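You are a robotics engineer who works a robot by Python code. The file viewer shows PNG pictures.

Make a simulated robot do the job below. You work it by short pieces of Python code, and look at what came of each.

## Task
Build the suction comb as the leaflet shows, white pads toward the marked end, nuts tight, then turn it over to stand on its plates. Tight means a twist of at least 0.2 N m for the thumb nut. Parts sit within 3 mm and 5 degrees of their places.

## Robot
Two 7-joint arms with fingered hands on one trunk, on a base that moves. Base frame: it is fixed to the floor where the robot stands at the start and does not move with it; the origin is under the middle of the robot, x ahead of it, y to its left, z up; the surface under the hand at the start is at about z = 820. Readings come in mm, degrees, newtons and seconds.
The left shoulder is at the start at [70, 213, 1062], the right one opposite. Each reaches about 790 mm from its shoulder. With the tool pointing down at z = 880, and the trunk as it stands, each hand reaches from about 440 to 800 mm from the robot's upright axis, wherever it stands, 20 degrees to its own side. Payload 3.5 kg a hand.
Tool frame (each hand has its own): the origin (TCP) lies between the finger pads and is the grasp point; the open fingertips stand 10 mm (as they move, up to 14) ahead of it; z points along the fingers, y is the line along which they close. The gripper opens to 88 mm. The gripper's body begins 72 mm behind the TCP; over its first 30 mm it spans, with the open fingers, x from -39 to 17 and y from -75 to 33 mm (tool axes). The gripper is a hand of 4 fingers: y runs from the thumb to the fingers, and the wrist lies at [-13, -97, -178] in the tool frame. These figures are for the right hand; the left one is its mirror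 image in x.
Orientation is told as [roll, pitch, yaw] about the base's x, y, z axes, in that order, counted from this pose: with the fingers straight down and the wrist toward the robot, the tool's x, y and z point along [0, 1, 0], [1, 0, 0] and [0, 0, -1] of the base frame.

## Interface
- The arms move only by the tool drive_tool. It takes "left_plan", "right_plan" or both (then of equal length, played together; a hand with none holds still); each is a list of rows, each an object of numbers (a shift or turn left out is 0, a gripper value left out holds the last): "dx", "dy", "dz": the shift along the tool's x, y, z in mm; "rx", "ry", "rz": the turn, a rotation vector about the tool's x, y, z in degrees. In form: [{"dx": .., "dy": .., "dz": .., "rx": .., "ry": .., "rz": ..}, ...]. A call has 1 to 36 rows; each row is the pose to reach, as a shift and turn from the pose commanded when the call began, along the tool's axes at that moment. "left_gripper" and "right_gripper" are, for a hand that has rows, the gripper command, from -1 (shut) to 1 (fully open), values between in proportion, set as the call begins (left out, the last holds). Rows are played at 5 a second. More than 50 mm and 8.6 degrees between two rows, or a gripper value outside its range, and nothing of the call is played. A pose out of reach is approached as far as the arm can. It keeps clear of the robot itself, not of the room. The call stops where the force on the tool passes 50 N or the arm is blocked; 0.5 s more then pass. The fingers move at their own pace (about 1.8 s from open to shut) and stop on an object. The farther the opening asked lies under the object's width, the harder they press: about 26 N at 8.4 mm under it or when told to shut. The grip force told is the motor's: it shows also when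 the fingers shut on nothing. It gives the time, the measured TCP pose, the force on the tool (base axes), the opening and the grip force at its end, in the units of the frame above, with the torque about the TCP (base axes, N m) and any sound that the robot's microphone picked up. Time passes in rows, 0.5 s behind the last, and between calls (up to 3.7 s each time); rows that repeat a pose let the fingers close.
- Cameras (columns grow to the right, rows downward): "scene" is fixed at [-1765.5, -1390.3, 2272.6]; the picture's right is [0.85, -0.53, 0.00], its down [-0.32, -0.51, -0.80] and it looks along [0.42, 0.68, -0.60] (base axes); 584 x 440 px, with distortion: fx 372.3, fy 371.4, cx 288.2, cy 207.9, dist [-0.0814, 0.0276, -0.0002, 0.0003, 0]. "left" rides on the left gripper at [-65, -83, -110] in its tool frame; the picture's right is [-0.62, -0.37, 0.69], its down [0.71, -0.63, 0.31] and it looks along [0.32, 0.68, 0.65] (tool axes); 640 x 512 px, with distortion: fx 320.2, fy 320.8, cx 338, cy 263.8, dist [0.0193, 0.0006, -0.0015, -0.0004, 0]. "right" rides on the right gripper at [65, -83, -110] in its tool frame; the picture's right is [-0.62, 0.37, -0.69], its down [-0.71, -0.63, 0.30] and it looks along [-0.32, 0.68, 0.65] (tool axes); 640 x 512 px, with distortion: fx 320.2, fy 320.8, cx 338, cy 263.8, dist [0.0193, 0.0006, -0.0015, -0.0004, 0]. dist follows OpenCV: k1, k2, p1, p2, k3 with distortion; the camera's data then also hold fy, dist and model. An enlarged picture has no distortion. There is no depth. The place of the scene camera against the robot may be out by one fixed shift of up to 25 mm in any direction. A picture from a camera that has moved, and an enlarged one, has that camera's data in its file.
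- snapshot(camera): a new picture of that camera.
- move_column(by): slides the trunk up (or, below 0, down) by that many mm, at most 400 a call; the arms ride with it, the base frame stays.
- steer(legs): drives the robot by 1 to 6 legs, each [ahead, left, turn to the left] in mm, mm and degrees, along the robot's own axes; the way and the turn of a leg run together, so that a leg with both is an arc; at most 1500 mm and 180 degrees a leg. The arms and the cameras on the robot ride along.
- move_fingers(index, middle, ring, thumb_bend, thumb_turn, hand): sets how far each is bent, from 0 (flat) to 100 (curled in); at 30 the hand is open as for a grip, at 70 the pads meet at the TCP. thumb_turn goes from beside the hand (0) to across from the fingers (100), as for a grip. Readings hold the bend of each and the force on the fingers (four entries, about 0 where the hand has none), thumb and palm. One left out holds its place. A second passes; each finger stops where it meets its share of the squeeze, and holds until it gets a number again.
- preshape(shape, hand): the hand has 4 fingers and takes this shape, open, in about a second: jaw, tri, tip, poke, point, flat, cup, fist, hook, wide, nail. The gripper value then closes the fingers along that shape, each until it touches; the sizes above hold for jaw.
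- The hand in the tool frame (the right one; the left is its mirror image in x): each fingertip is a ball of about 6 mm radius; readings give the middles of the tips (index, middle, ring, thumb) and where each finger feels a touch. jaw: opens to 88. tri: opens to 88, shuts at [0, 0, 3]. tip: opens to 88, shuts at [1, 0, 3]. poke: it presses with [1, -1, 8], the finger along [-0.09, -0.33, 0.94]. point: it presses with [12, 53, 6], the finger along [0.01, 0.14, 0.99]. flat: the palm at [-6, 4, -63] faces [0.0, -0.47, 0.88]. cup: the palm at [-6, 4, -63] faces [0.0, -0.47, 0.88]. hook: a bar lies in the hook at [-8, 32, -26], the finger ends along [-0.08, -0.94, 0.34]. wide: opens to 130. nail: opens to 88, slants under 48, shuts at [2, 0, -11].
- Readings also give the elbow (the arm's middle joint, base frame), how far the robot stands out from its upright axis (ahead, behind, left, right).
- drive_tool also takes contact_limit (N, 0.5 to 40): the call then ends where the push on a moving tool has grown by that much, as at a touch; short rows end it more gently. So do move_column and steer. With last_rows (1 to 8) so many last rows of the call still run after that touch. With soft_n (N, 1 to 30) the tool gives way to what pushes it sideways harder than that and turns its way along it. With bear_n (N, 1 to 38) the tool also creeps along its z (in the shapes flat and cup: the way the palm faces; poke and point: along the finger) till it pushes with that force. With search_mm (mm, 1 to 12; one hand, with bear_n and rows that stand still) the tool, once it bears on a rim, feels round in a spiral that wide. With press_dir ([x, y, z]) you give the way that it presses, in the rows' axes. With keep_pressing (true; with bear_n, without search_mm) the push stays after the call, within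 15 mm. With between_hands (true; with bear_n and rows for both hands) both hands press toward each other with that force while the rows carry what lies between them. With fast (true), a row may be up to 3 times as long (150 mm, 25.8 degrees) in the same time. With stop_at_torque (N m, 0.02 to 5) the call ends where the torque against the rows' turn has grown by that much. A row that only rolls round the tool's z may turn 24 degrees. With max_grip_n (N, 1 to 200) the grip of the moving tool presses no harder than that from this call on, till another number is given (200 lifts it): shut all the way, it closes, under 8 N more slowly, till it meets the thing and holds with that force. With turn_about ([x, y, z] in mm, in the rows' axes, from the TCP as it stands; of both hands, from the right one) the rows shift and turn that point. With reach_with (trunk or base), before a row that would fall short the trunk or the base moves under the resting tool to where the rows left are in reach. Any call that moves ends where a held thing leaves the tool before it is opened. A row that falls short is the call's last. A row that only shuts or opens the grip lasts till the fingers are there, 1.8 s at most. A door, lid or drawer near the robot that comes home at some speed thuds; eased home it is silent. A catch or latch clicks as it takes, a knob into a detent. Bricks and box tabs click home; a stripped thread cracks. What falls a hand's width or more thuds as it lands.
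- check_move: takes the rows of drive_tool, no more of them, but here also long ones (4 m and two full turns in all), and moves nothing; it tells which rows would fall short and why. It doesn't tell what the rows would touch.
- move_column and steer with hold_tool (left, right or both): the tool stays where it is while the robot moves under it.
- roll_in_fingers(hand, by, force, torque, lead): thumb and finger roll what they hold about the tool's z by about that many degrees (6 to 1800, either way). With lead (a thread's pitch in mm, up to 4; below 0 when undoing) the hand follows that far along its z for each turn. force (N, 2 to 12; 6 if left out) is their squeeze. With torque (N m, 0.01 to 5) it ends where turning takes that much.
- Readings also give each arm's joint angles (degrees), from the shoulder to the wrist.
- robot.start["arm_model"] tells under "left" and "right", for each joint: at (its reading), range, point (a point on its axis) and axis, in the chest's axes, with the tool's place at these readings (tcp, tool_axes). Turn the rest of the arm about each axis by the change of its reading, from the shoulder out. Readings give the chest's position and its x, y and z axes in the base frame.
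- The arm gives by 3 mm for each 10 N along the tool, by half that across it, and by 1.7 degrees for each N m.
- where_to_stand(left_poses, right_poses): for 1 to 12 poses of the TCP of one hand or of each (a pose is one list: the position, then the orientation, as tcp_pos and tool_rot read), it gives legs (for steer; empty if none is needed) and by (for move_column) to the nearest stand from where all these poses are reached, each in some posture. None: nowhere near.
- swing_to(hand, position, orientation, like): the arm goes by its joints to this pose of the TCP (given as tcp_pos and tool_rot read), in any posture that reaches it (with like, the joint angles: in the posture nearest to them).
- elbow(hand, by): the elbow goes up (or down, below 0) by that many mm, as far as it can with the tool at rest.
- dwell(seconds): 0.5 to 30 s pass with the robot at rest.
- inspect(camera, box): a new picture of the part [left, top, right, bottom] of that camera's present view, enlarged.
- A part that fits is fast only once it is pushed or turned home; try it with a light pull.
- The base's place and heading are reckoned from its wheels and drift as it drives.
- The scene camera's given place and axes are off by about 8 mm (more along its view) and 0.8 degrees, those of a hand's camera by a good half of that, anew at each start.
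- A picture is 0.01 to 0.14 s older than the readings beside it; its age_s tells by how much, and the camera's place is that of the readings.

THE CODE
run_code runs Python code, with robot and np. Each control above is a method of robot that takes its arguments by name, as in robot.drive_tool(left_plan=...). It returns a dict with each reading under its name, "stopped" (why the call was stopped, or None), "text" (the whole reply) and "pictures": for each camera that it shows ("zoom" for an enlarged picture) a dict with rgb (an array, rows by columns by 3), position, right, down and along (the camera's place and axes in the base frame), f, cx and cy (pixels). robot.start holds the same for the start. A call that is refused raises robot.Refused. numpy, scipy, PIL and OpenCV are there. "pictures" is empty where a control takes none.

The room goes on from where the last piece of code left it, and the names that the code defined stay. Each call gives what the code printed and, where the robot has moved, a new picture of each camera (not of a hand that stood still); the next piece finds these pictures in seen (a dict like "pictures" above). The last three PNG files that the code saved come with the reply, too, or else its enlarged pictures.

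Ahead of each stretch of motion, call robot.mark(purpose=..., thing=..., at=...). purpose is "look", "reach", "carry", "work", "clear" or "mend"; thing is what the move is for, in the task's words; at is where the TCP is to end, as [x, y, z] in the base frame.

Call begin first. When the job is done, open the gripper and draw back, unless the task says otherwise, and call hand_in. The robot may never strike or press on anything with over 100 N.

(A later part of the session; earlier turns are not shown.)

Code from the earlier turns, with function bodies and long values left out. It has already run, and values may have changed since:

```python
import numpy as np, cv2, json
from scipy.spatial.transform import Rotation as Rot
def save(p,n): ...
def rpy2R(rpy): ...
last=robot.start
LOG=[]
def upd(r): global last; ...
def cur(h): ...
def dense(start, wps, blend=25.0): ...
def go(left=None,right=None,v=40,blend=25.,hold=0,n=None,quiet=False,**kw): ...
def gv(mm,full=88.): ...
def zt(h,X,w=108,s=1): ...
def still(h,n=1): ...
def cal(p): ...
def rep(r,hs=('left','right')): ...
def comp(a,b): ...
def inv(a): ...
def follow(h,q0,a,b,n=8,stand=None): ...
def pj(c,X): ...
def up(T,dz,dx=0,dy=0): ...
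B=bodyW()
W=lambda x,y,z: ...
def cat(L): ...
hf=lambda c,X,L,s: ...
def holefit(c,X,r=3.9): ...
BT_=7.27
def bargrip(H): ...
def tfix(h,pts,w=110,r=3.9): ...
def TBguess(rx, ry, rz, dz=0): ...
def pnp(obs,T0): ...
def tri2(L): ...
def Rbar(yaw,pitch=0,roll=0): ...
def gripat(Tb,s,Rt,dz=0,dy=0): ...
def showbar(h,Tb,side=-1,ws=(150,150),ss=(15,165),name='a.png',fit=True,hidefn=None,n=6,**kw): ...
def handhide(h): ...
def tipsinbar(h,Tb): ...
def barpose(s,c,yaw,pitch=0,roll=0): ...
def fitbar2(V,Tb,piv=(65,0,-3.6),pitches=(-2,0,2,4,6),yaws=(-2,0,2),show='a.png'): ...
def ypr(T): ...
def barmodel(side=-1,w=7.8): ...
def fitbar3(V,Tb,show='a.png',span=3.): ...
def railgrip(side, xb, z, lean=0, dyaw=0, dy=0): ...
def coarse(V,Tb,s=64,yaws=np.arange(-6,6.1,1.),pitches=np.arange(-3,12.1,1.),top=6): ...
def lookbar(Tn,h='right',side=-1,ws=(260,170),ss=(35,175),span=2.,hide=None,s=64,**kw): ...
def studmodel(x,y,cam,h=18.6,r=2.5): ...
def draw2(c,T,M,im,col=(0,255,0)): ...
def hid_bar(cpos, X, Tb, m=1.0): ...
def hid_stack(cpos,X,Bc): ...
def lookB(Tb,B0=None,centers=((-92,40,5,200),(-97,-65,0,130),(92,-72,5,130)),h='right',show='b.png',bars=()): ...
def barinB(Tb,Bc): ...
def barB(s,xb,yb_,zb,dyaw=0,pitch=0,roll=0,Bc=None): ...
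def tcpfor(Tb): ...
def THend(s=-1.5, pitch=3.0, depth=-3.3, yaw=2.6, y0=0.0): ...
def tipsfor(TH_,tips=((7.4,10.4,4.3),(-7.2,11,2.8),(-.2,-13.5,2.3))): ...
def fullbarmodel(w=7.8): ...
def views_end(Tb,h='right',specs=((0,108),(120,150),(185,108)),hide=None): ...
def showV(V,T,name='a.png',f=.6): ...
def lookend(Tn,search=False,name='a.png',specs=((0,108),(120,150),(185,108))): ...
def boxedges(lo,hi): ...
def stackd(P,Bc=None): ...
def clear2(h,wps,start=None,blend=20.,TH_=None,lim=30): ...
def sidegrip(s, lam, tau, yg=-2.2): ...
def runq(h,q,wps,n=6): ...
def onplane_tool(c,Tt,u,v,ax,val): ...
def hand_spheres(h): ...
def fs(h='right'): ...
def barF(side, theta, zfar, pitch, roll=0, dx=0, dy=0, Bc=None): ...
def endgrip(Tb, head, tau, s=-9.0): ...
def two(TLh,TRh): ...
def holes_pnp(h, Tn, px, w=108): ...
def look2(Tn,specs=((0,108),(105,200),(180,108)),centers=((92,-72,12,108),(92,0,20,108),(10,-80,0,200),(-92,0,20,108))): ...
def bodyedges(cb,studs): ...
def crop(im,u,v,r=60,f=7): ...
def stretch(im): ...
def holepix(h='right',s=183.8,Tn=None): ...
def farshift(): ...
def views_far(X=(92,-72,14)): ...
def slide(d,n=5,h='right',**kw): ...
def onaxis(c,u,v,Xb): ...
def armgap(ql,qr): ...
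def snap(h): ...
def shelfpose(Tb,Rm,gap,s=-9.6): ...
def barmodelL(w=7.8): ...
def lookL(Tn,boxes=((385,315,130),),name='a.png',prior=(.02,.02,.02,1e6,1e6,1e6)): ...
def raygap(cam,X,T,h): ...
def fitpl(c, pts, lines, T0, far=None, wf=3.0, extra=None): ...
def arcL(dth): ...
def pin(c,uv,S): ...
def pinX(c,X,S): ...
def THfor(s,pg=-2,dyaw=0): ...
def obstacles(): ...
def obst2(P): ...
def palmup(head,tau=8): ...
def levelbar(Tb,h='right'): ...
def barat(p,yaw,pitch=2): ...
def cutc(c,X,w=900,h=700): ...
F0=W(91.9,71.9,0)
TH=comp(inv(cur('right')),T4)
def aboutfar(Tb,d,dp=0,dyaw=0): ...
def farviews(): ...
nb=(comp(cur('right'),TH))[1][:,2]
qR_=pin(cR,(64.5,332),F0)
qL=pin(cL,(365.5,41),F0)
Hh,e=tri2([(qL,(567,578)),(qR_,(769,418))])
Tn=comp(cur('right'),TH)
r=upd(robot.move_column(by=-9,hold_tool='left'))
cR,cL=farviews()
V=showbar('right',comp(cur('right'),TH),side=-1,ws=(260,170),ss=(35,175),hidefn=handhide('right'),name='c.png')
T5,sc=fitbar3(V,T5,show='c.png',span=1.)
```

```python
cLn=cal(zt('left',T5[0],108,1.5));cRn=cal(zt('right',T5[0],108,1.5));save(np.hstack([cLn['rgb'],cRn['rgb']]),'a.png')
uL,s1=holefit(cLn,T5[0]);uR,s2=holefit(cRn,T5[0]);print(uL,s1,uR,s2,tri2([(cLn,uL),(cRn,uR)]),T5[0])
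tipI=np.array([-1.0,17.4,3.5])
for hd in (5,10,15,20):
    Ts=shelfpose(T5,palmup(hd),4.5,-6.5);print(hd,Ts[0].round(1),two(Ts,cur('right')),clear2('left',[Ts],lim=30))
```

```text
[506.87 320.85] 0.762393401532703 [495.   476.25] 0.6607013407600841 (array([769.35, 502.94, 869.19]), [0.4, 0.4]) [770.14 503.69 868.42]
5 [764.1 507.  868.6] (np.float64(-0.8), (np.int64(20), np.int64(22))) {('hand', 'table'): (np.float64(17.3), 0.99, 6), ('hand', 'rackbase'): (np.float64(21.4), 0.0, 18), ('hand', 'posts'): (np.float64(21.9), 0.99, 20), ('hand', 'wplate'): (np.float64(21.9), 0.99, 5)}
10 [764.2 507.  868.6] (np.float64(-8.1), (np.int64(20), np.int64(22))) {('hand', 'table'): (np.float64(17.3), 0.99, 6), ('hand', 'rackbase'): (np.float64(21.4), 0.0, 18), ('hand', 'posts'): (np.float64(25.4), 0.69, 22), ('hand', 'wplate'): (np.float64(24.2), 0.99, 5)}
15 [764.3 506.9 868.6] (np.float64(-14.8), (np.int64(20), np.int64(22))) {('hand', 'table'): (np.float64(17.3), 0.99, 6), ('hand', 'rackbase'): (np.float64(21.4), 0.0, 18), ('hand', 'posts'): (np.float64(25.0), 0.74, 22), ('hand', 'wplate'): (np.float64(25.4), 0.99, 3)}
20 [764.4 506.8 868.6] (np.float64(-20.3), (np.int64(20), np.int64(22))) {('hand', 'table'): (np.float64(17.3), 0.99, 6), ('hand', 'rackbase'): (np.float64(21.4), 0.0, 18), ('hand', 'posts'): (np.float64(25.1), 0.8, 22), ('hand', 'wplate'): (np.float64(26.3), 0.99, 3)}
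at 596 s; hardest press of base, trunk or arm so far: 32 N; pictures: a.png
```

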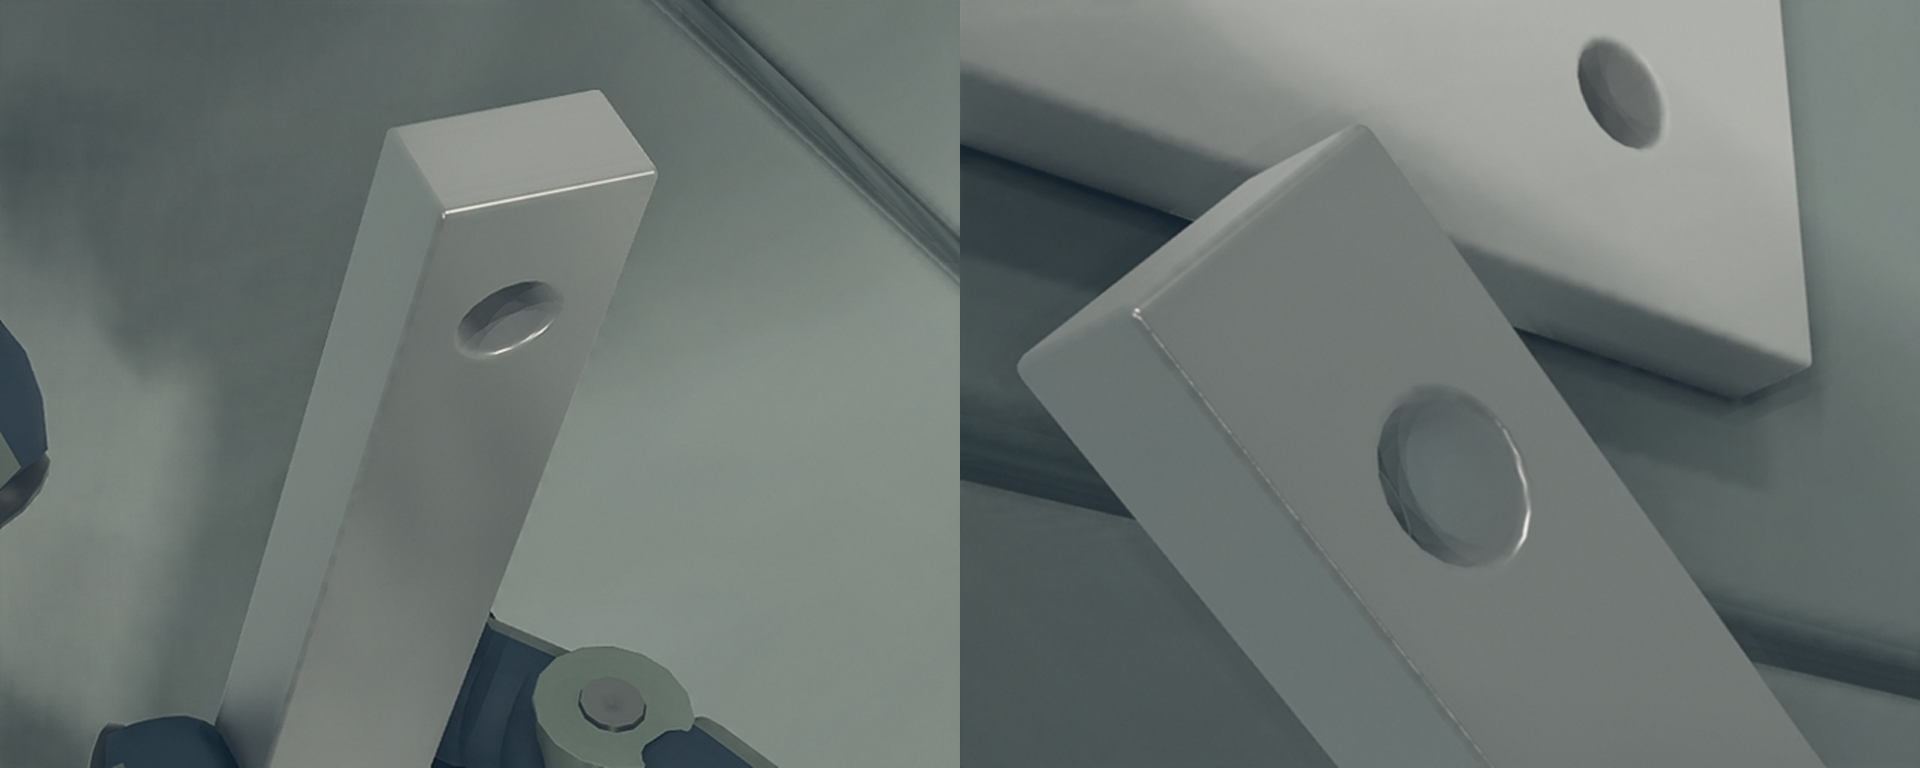

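```python
TH=comp(inv(cur('right')),T5)
SL_,rL_=hand_spheres('left')
def mins(T,h):
    Sp,Sr=hand_spheres(h);o=obst2(T[0]+Sp@T[1].T);return {n:round((d-Sr).min()) for n,d in o.items()}
out=[]
for dth in (0,2,4,6):
  for dp in (0,2,4):
    Tb=aboutfar(T5,np.zeros(3),dp,dth);Tr=tcpfor(Tb);mr=mins(Tr,'right')['stack']
    for hd in (-15,-10,-5,0,5):
      for tau in (4,8,14,20):
        Ts=shelfpose(Tb,palmup(hd,tau),4.5,-6.5);ml=mins(Ts,'left');g=two(Ts,Tr)[0]
        out.append((min(mr+4,g,ml['posts']),dth,dp,hd,tau,mr,g,ml['posts'],ml['table']))
out.sort(reverse=True)
for o in out[:14]: print(o)
print([o for o in out if o[1]==0 and o[2]==0][:6])
```

```text
(24, 4, 4, -15, 20, 21, np.float64(27.8), 24, 37)
(24, 2, 4, -15, 20, 25, np.float64(24.8), 24, 37)
(np.float64(21.7), 0, 4, -15, 20, 29, np.float64(21.7), 25, 37)
(21, 6, 4, 5, 4, 17, np.float64(23.1), 30, 29)
(21, 6, 4, 0, 8, 17, np.float64(23.9), 27, 31)
(21, 6, 4, 0, 4, 17, np.float64(30.8), 25, 29)
(21, 6, 4, -5, 14, 17, np.float64(22.8), 26, 34)
(21, 6, 4, -10, 20, 17, np.float64(23.2), 30, 37)
(21, 6, 4, -15, 20, 17, np.float64(30.8), 25, 37)
(21, 6, 2, 0, 4, 17, np.float64(27.2), 21, 22)
(21, 6, 2, -15, 20, 17, np.float64(27.8), 21, 30)
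(np.float64(20.7), 4, 4, 0, 8, 21, np.float64(20.7), 23, 31)
(np.float64(20.2), 6, 2, 0, 8, 17, np.float64(20.2), 25, 24)
(np.float64(20.1), 6, 2, -10, 20, 17, np.float64(20.1), 26, 30)
[(np.float64(15.5), 0, 0, -15, 20, 29, np.float64(15.5), 16, 24), (9, 0, 0, 0, 4, 29, np.float64(14.3), 9, 15), (np.float64(7.5), 0, 0, -10, 20, 29, np.float64(7.5), 19, 24), (np.float64(7.0), 0, 0, 5, 4, 29, np.float64(7.0), 16, 15), (np.float64(7.0), 0, 0, 0, 8, 29, np.float64(7.0), 12, 17), (np.float64(6.0), 0, 0, -5, 14, 29, np.float64(6.0), 12, 20)]
at 596 s; hardest press of base, trunk or arm so far: 32 N; pictures: none, as the robot has not moved
```

```python
Tb=aboutfar(T5,np.array([0.3,0.6,0]),2.5,4);Tr=tcpfor(Tb)
Ts=shelfpose(Tb,palmup(0,8),4.5,-6.5);Ts0=(Ts[0]-[19,2,0],Ts[1])
print(Tr[0],Ts0[0],clear2('left',[Ts0,Ts],lim=30),two(Ts,Tr),mins(Tr,'right'))
robot.mark(purpose='reach',thing='near end of second bar',at=Ts[0].round().tolist())
r=go(left=[Ts0],right=[Tr],n=8,hold=1);fs();fs('left')
Tn=comp(cur('right'),TH)
V=showbar('right',Tn,side=-1,ws=(260,170),ss=(35,175),hidefn=handhide('right'),name='c.png');T6=coarse(V,Tn,64,yaws=np.arange(-2,2.1,1.),pitches=np.arange(-3,4.1,1.));T6,sc=fitbar3(V,T6,show='c.png',span=1.)
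print(T6[0],ypr(T6),sc,tipsinbar('right',T6));barinB(T6,B);print('left tips',tipsinbar('left',T6))
```

```text
[815.12 456.71 868.89] [737.37 495.02 876.89] {('hand', 'table'): (np.float64(23.7), 0.0, 6), ('hand', 'rackbase'): (np.float64(21.4), 0.0, 18), ('hand', 'posts'): (np.float64(20.3), 0.91, 20)} (np.float64(18.0), (np.int64(20), np.int64(22))) {'tray': 215, 'posts': 114, 'table': 38, 'rackbase': 132, 'body': 48, 'stack': 21, 'leaflet': 248, 'wplate': 69, 'teal': 241}
t 598.5 stopped: None 
  left [737.8, 492.2, 875.8] [0.5, 81.9, -179.5] F [1.2, -0.2, -0.4] T [-0.04, 0.03, 0.0] op 22.8 gf 0.1 q [72, 30, 77, 89, 21, 31, 101]
  right [816.9, 455.8, 867.8] [-7.7, -2.1, 51.7] F [-0.6, 0.8, 0.5] T [-0.02, 0.0, -0.02] op 9.2 gf 11.6 q [99, -14, 13, 56, 9, -2, -18]
  >> ['hardest press of base, trunk or arm so far: 32 N']
  t 598.5 [66.0, 64.0, 100.0, 65.0, 100.0] [[7.4, 10.3, 2.8], [-5.5, 10.3, 3.9], [-21.4, -7.7, -52.1], [0.4, -12.1, 2.2]] 9.2 11.6 [5.2, 6.2, 0.0, 0.0, 11.5, 0.1]
  t 598.5 [60.0, 93.0, 95.0, 60.0, 100.0] [[-1.0, 17.4, 3.5], [6.4, -2.8, -40.0], [20.8, -6.5, -46.4], [1.0, -16.8, 2.0]] 22.8 0.1 [0.0, 0.0, 0.1, 0.0, 0.1, 0.0]
[765.48 492.72 879.04] [-36.89   7.98   0.47] [0.7, 0.61, 0.61, 0.59] [[58.1, 11.9, -6.7], [70.8, 11.6, -4.3], [64.2, -10.7, -5.0]]
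 in body: ypr [-35.81   7.98   0.47] s at near stud -46.1 under there [-92.7 206.2  33.8] near hole [-55.7 179.6  27.4] far hole [91.9 73.1  1.9] far end [102.   65.8   0.2]
left tips [[-18.5, -15.8, -23.6], [-49.6, -45.7, -1.4], [-19.4, -15.1, 10.6]]
at 598 s; hardest press of base, trunk or arm so far: 32 N; pictures: scene, right, left, c.png
```

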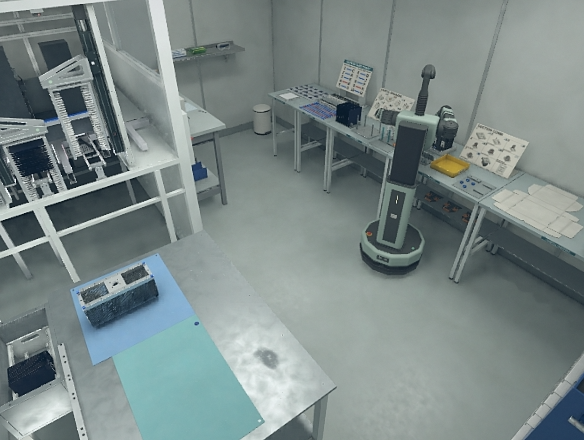

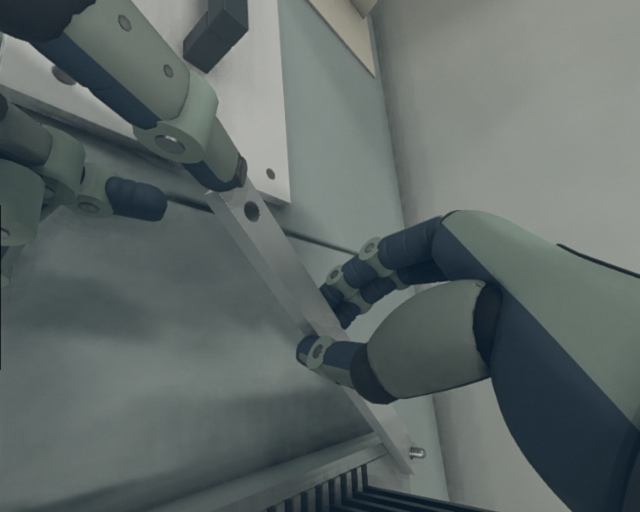

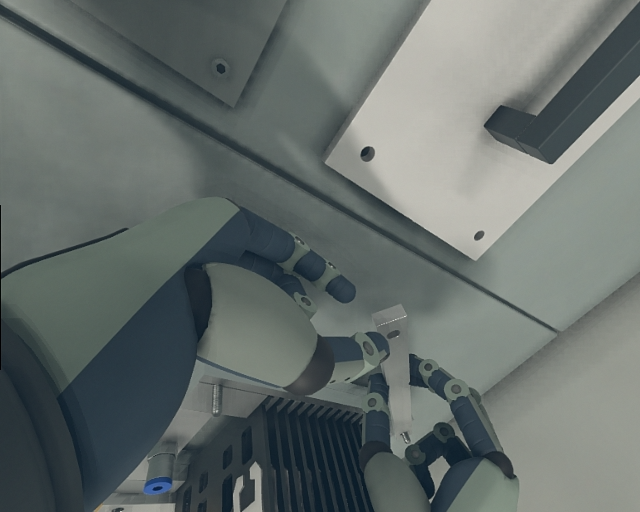

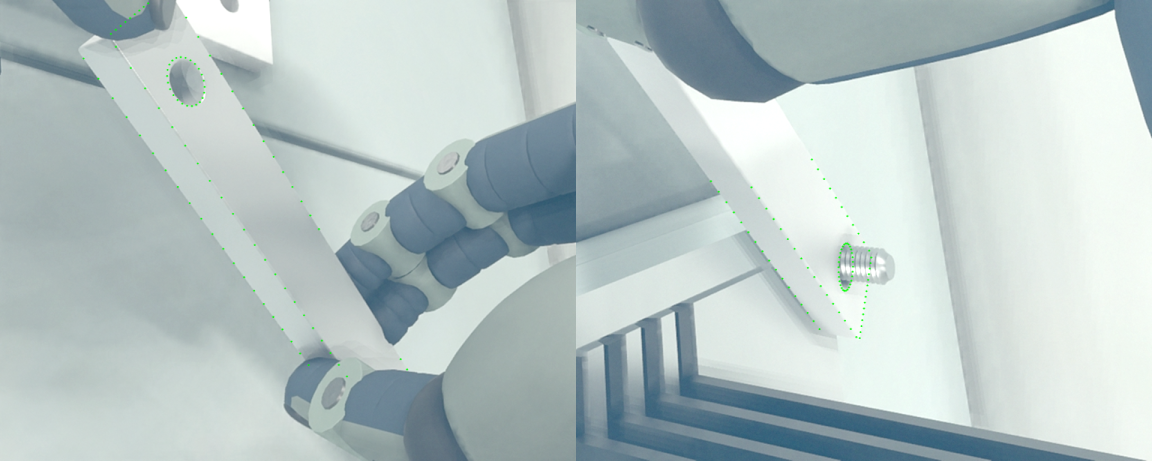

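```python
Xm=T6[0]+T6[1]@[-12,-7,-10]
cLn=cal(zt('left',Xm,130,1.5));cRn=cal(zt('right',Xm,170,1.5))
def ball(im,c,X,r,col=(255,0,0)):
    uv,C=pj(c,np.array([X]));n=np.linalg.norm(C[0]);d=(X-c['position'])/n;a=np.cross(d,[0,0,1.]);a/=np.linalg.norm(a);b=np.cross(d,a)
    for t in np.linspace(0,2*np.pi,28,endpoint=False):
        u=pj(c,np.array([X+r*(a*np.cos(t)+b*np.sin(t))]))[0][0];cv2.circle(im,(int(round(u[0])),int(round(u[1]))),1,col,-1)
TLc=cur('left');tip=TLc[0]+TLc[1]@np.array(last['left_fingertips'][0])
ims=[]
for c in (cLn,cRn):
    im=c['rgb'].copy();ball(im,c,tip,6)
    for m in [(0,0,0),(-12.6,7.8,0),(-12.6,-7.8,0),(-12.6,-7.8,-BT_),(-12.6,7.8,-BT_)]:
        u=pj(c,np.array([T6[0]+T6[1]@m]))[0][0];cv2.circle(im,(int(u[0]),int(u[1])),2,(0,255,0),-1)
    print(pj(c,np.array([tip]))[0]);ims.append(im)
save(ims[0],'a.png');save(ims[1],'b.png')
```

```text
[[321.24 150.97]]
[[141.23 445.49]]
at 598 s; hardest press of base, trunk or arm so far: 32 N; pictures: a.png, b.png
```

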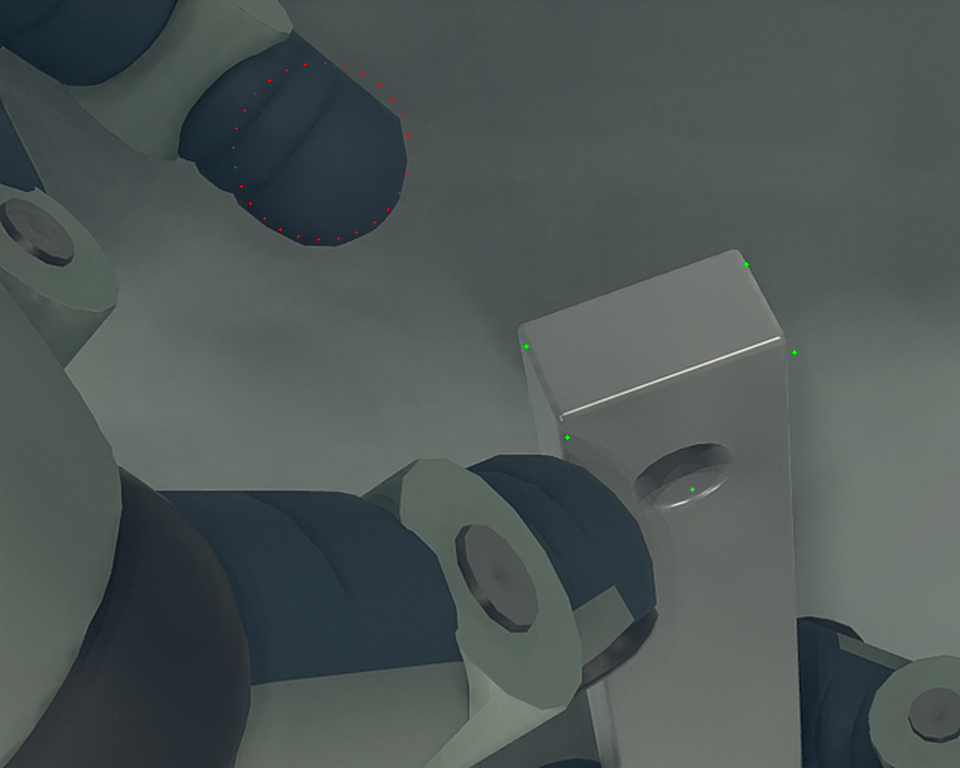

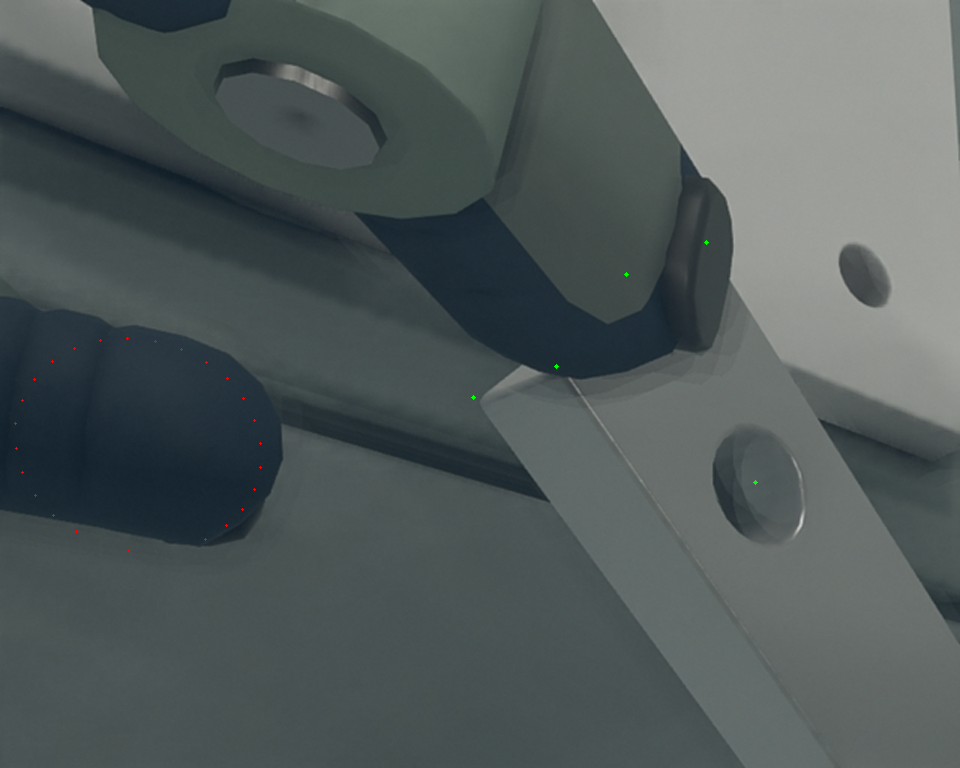

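```python
Pt,e1=tri2([(cLn,(319,158)),(cRn,(162,437))]);Ph,e2=tri2([(cLn,(685,476)),(cRn,(759,484))]);rel_=T6[1].T@(Pt-Ph);print(Pt,e1,Ph,e2,rel_)
want=np.array([-6.5,0,-BT_-6-4.0]);d=T6[1]@(want-rel_);print(d)
Tsh=(TLc[0]+d,TLc[1]);print(two(Tsh,cur('right')),mins(Tsh,'left'))
r=go(left=[Tsh],n=6,hold=1)
Xm=T6[0]+T6[1]@[-6,0,-7]
cLn=cal(zt('left',Xm,130,1.5));cRn=cal(zt('right',Xm,170,1.5));save(cLn,'a.png');save(cRn,'b.png')
```

```text
[738.91 493.23 859.11] [0.6, 0.6] [765.77 492.9  878.21] [0.5, 0.5] [-18.82 -16.04 -21.81]
[19.88  5.09  2.91]
(np.float64(17.4), (np.int64(20), np.int64(22))) {'tray': 275, 'posts': 21, 'table': 28, 'rackbase': 66, 'body': 69, 'stack': 96, 'leaflet': 350, 'wplate': 34, 'teal': 121}
t 600.0 stopped: None 
  left [759.5, 497.2, 878.4] [0.5, 81.9, -179.5] F [0.0, 0.0, -0.9] T [-0.01, 0.0, 0.02] op 22.8 gf 0.1 q [73, 27, 77, 83, 22, 28, 101]
  >> ['hardest press of base, trunk or arm so far: 32 N']
at 600 s; hardest press of base, trunk or arm so far: 32 N; pictures: scene, left, a.png, b.png
```

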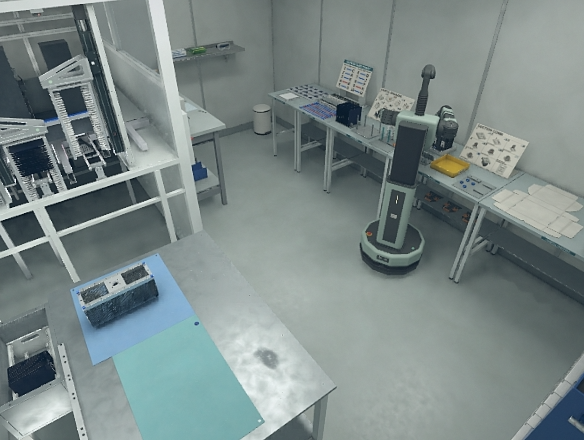

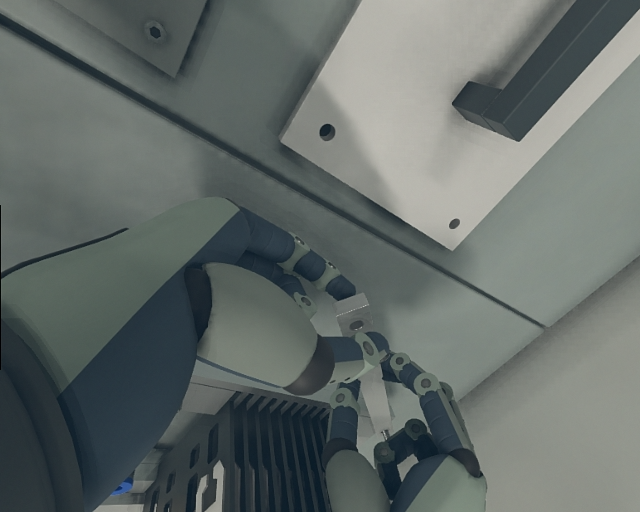

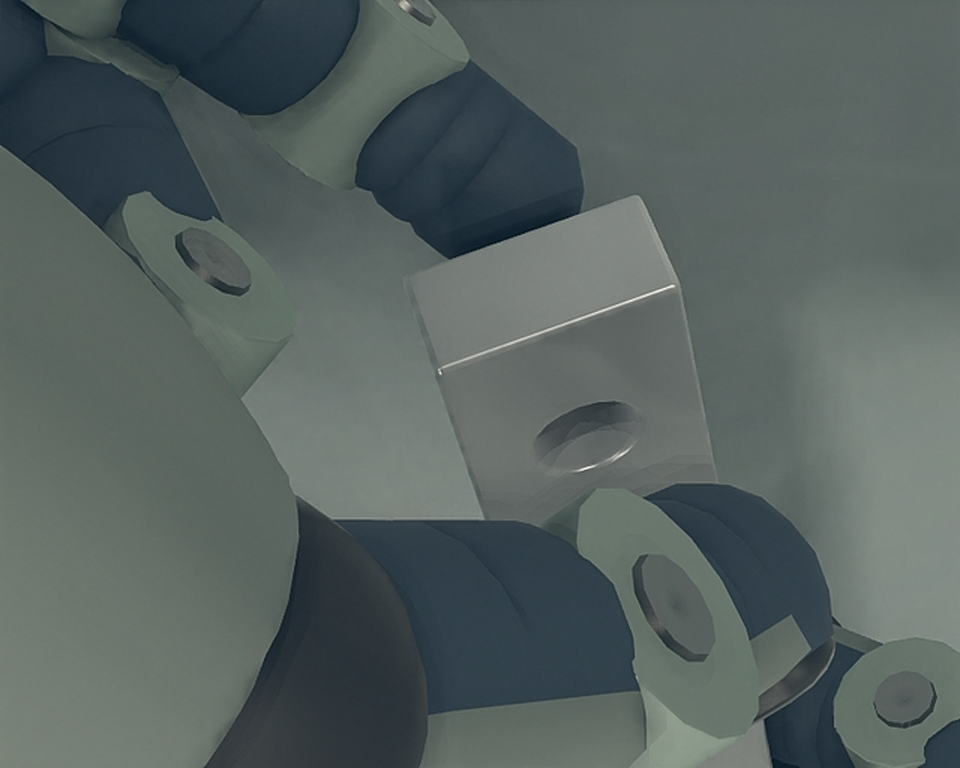

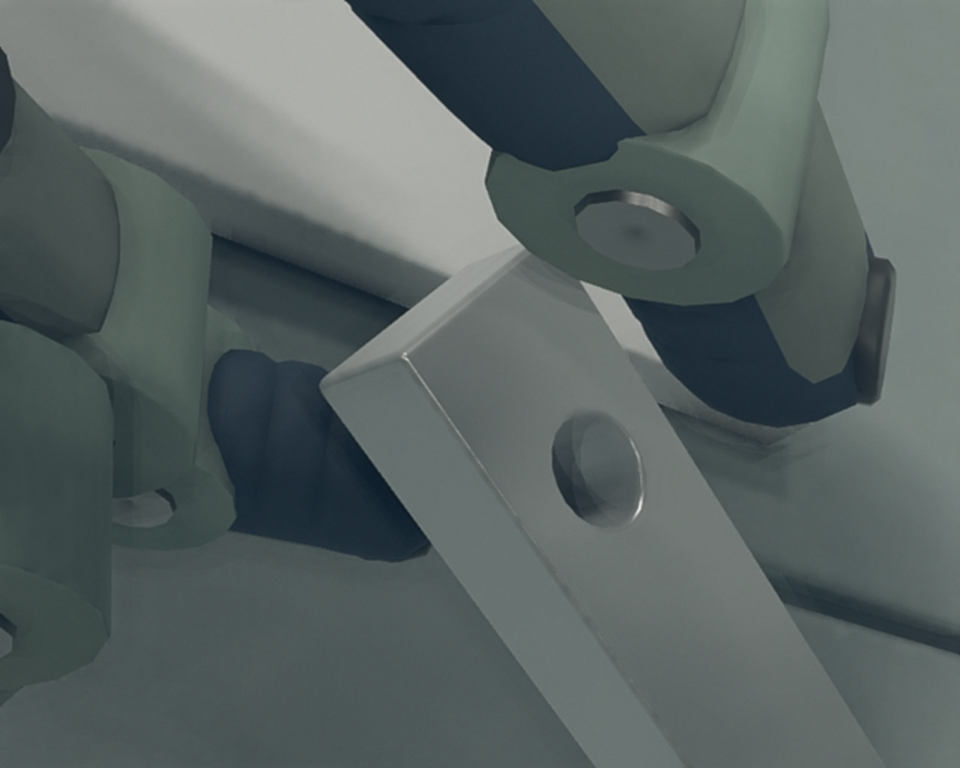

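```python
Pt,e1=tri2([(cLn,(494,188)),(cRn,(345,455))]);Ph,e2=tri2([(cLn,(588,437)),(cRn,(599,469))]);rel_=T6[1].T@(Pt-Ph);print(Pt,e1,Ph,e2,rel_)
```

```text
[759.65 497.91 861.39] [0.4, 0.4] [766.38 493.11 878.11] [0.3, 0.3] [ -5.86  -0.34 -17.7 ]
at 600 s; hardest press of base, trunk or arm so far: 32 N; pictures: none, as the robot has not moved
```

```python
r=upd(robot.drive_tool(**still('left',2),left_gripper=gv(13)));rep(r,['left']);fs('left');fs()
cLn=cal(zt('left',Xm,130,1.5));cRn=cal(zt('right',Xm,170,1.5));save(np.hstack([cLn['rgb'],cRn['rgb']]),'a.png')
```

```text
t 601.3 stopped: None 
  left [759.5, 497.1, 878.4] [0.6, 81.9, -179.4] F [-0.2, 0.2, 0.6] T [0.03, 0.0, 0.0] op 11.2 gf 0.1 q [73, 27, 77, 83, 22, 28, 101]
  >> ['hardest press of base, trunk or arm so far: 32 N']
  t 601.3 [63.0, 93.0, 95.0, 65.0, 100.0] [[-0.1, 13.0, 4.1], [6.4, -2.8, -40.0], [21.1, -5.8, -46.4], [0.2, -13.5, 3.1]] 11.2 0.1 [0.1, 0.0, 0.1, 0.0, 0.0, 0.0]
  t 601.3 [66.0, 64.0, 100.0, 65.0, 100.0] [[7.4, 10.3, 2.8], [-5.5, 10.3, 3.9], [-21.4, -7.7, -52.1], [0.4, -12.1, 2.2]] 9.2 11.4 [5.3, 6.2, 0.0, 0.0, 11.4, 0.0]
at 601 s; hardest press of base, trunk or arm so far: 32 N; pictures: scene, left, a.png
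```

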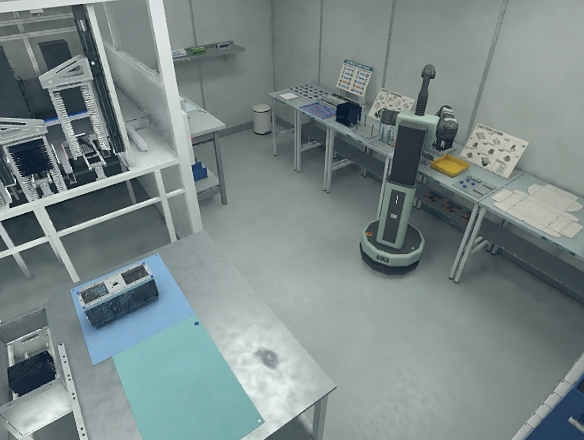

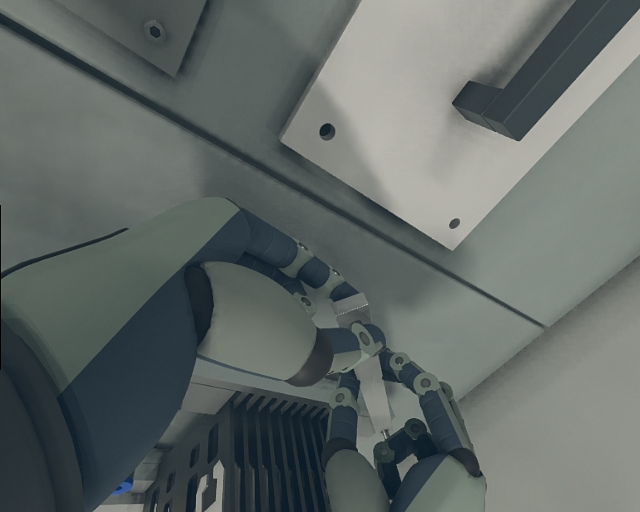

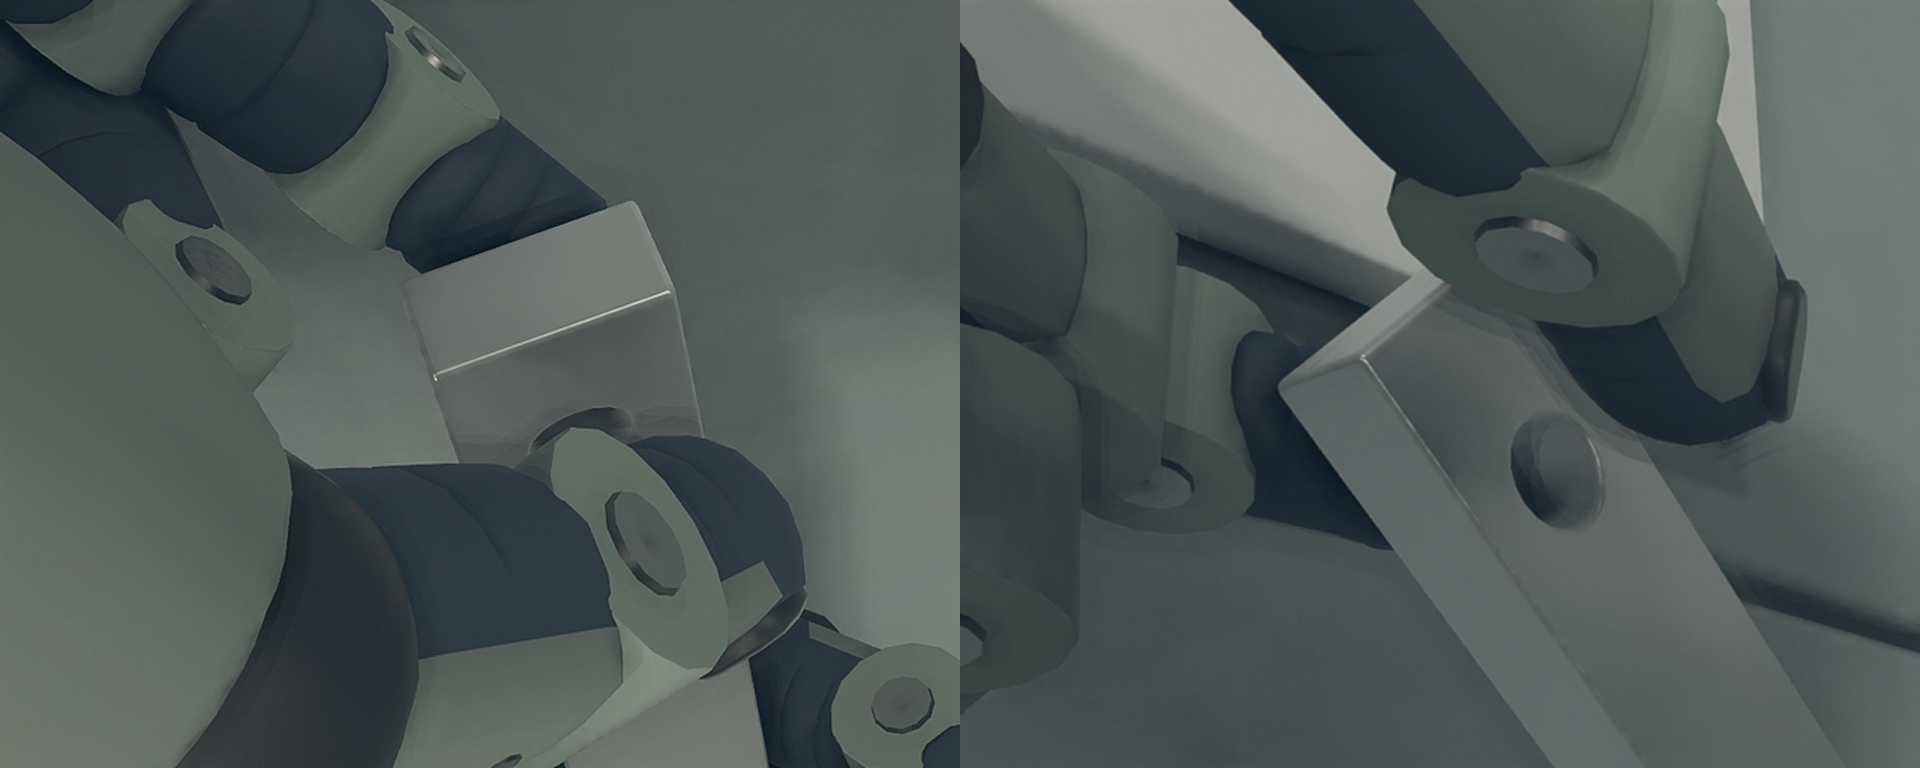

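```python
robot.mark(purpose='clear',thing='second bar',at=[705,235,950])
r=upd(robot.drive_tool(**still('right',3),right_gripper=gv(26)));rep(r);fs('left');fs()
cLn=cal(zt('left',Xm,130,1.5));cRn=cal(zt('right',Xm,170,1.5));save(np.hstack([cLn['rgb'],cRn['rgb']]),'a.png')
```

```text
t 603.1 stopped: None 
  left [759.6, 497.0, 878.4] [0.5, 81.9, -179.5] F [0.0, 0.6, -0.7] T [-0.02, 0.0, 0.01] op 14.2 gf 0.0 q [73, 27, 77, 83, 22, 28, 101]
  right [816.9, 455.6, 868.2] [-7.7, -2.3, 51.6] F [0.9, 0.1, 0.3] T [0.01, 0.0, 0.03] op 27.8 gf 0.3 q [99, -14, 13, 56, 9, -2, -18]
  >> ['hardest press of base, trunk or arm so far: 32 N']
  t 603.1 [64.0, 93.0, 95.0, 64.0, 100.0] [[-0.5, 11.9, 2.8], [6.4, -2.8, -40.0], [21.1, -5.8, -46.4], [-0.3, -14.0, 3.3]] 14.2 0.0 [0.4, 0.1, 0.0, 0.1, 0.0, 0.0]
  t 603.1 [58.0, 58.0, 95.0, 57.0, 100.0] [[7.4, 19.2, 3.0], [-6.9, 19.4, 2.7], [-21.3, -6.3, -46.4], [-0.3, -20.2, 1.6]] 27.8 0.3 [0.0, 0.0, 0.0, 0.1, 0.0, 0.0]
at 603 s; hardest press of base, trunk or arm so far: 32 N; pictures: scene, right, left, a.png
```

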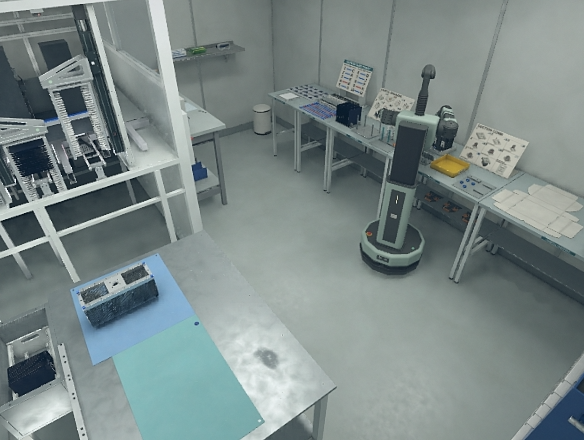

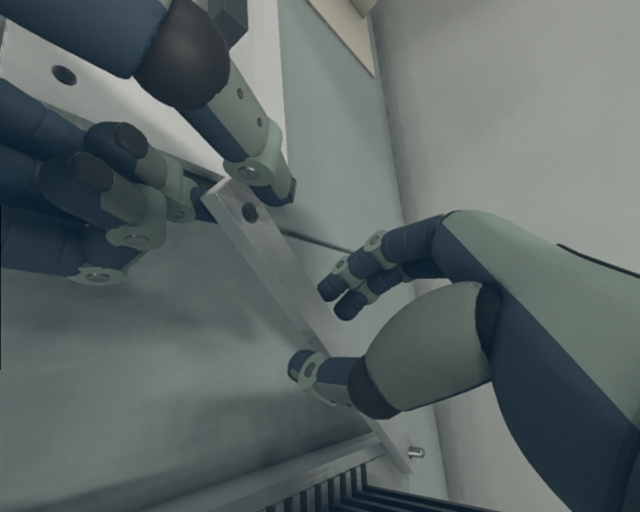

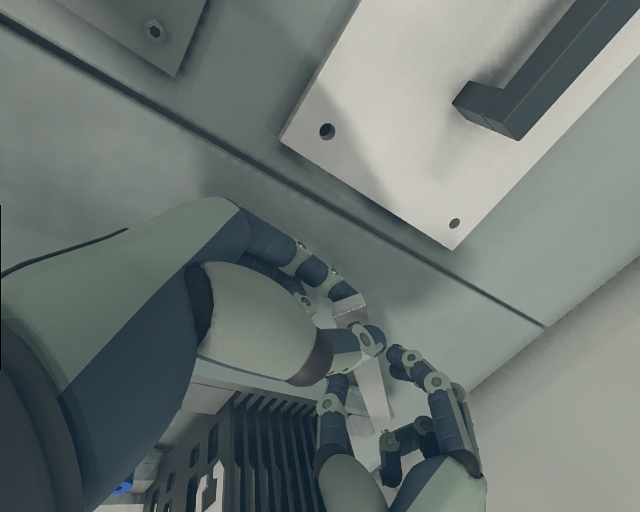

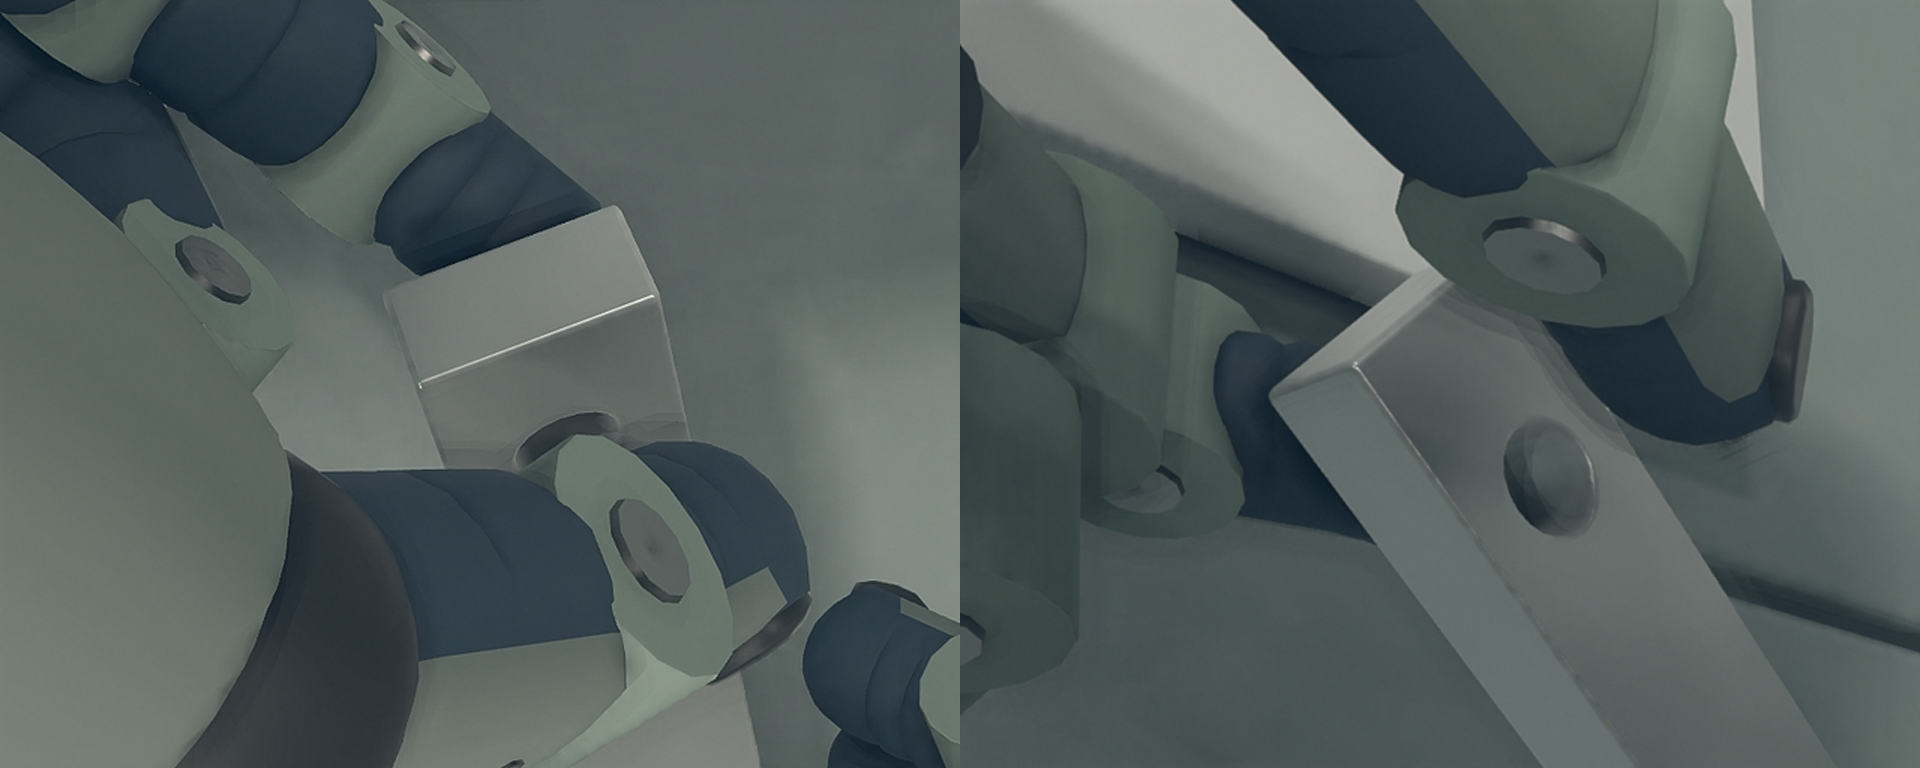

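```python
TRc=cur('right');Tv=(np.array([700,240,955.]),rpy2R([0,0,35]))
wR=[up(TRc,60),(TRc[0]+[-6,-12,135],TRc[1]),(np.array([760,350,1015.]),rpy2R([-3,0,45])),(np.array([712,265,995.]),rpy2R([0,0,37])),Tv]
print(clear2('right',wR,blend=20,lim=40))
X=dense(TRc,wR,20);print(min(two(cur('left'),(x[:3],Rot.from_quat(x[3:]).as_matrix()))[0] for x in X[::8]))
q=runq('right',np.array(last['right_joint angles']),[TRc]+wR)
TLf=(W(-91.9-10.5,71.9,29),palmup(-15));print(two(TLf,Tv),mins(TLf,'left'),raygap(Tv[0]+Tv[1]@[65,-83,-110],W(-91.9,71.9,30),TLf,'left'))
qL_=follow('left',np.array(last['left_joint angles']),cur('left'),TLf)[0];print(qL_.round(),armgap(qL_,q))
```

```text
{('hand', 'table'): (np.float64(37.6), 0.0, 0), ('hand', 'stack'): (np.float64(18.1), 0.72, 1)}
16.1
   [817. 456. 928.] [-8. -2. 52.] [ 93   2  58  55  36   8 -56] 45 14 0.0
   [ 811.  444. 1003.] [-8. -2. 52.] [102   7  63  66  44   9 -54] 11 26 0.0
   [ 760.  350. 1015.] [-3. -0. 45.] [114  23  57  99  46  15 -34] 33 34 0.0
   [712. 265. 995.] [ 0.  0. 37.] [119  33  50 122  48  26 -18] 23 22 0.0
   [700. 240. 955.] [ 0.  0. 35.] [115  35  46 126  45  35 -18] 9 18 0.0
(np.float64(123.7), (np.int64(21), np.int64(22))) {'tray': 181, 'posts': 58, 'table': 22, 'rackbase': 28, 'body': 2, 'stack': 38, 'leaflet': 268, 'wplate': 127, 'teal': 169} -1.8118912283381583
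[69. 25. 74. 93. 17. 30. 91.] 179
at 603 s; hardest press of base, trunk or arm so far: 32 N; pictures: none, as the robot has not moved
```

```python
known=('time_s','left_','right_','trunk travel','robot x','stands out','chest ','hardest')
for i,L in enumerate(LOG):
    if 'roll' in L['text']:
        for j in range(max(0,i-4) if 'roll' not in LOG[i-1]['text'] else i,i+1):
            M_=LOG[j];h='left' if np.linalg.norm(np.array(M_['left_tcp_pos'])[2])<np.array(M_['right_tcp_pos'])[2] else 'right'
            print(j,M_['time_s'],h,M_[h+'_tcp_pos'],M_[h+'_tool_rot'],M_[h+'_opening'],M_[h+'_finger_force'],M_[h+'_wrist_force'],M_[h+'_torque'],[M_[h+'_fingertips'][k] for k in (0,1,3)],[l for l in M_['text'].split('\n') if l.strip() and not l.startswith(known) and 'joints allow' not in l],M_.get('heard',''))
```

```text
at 603 s; hardest press of base, trunk or arm so far: 32 N; pictures: none, as the robot has not moved
```

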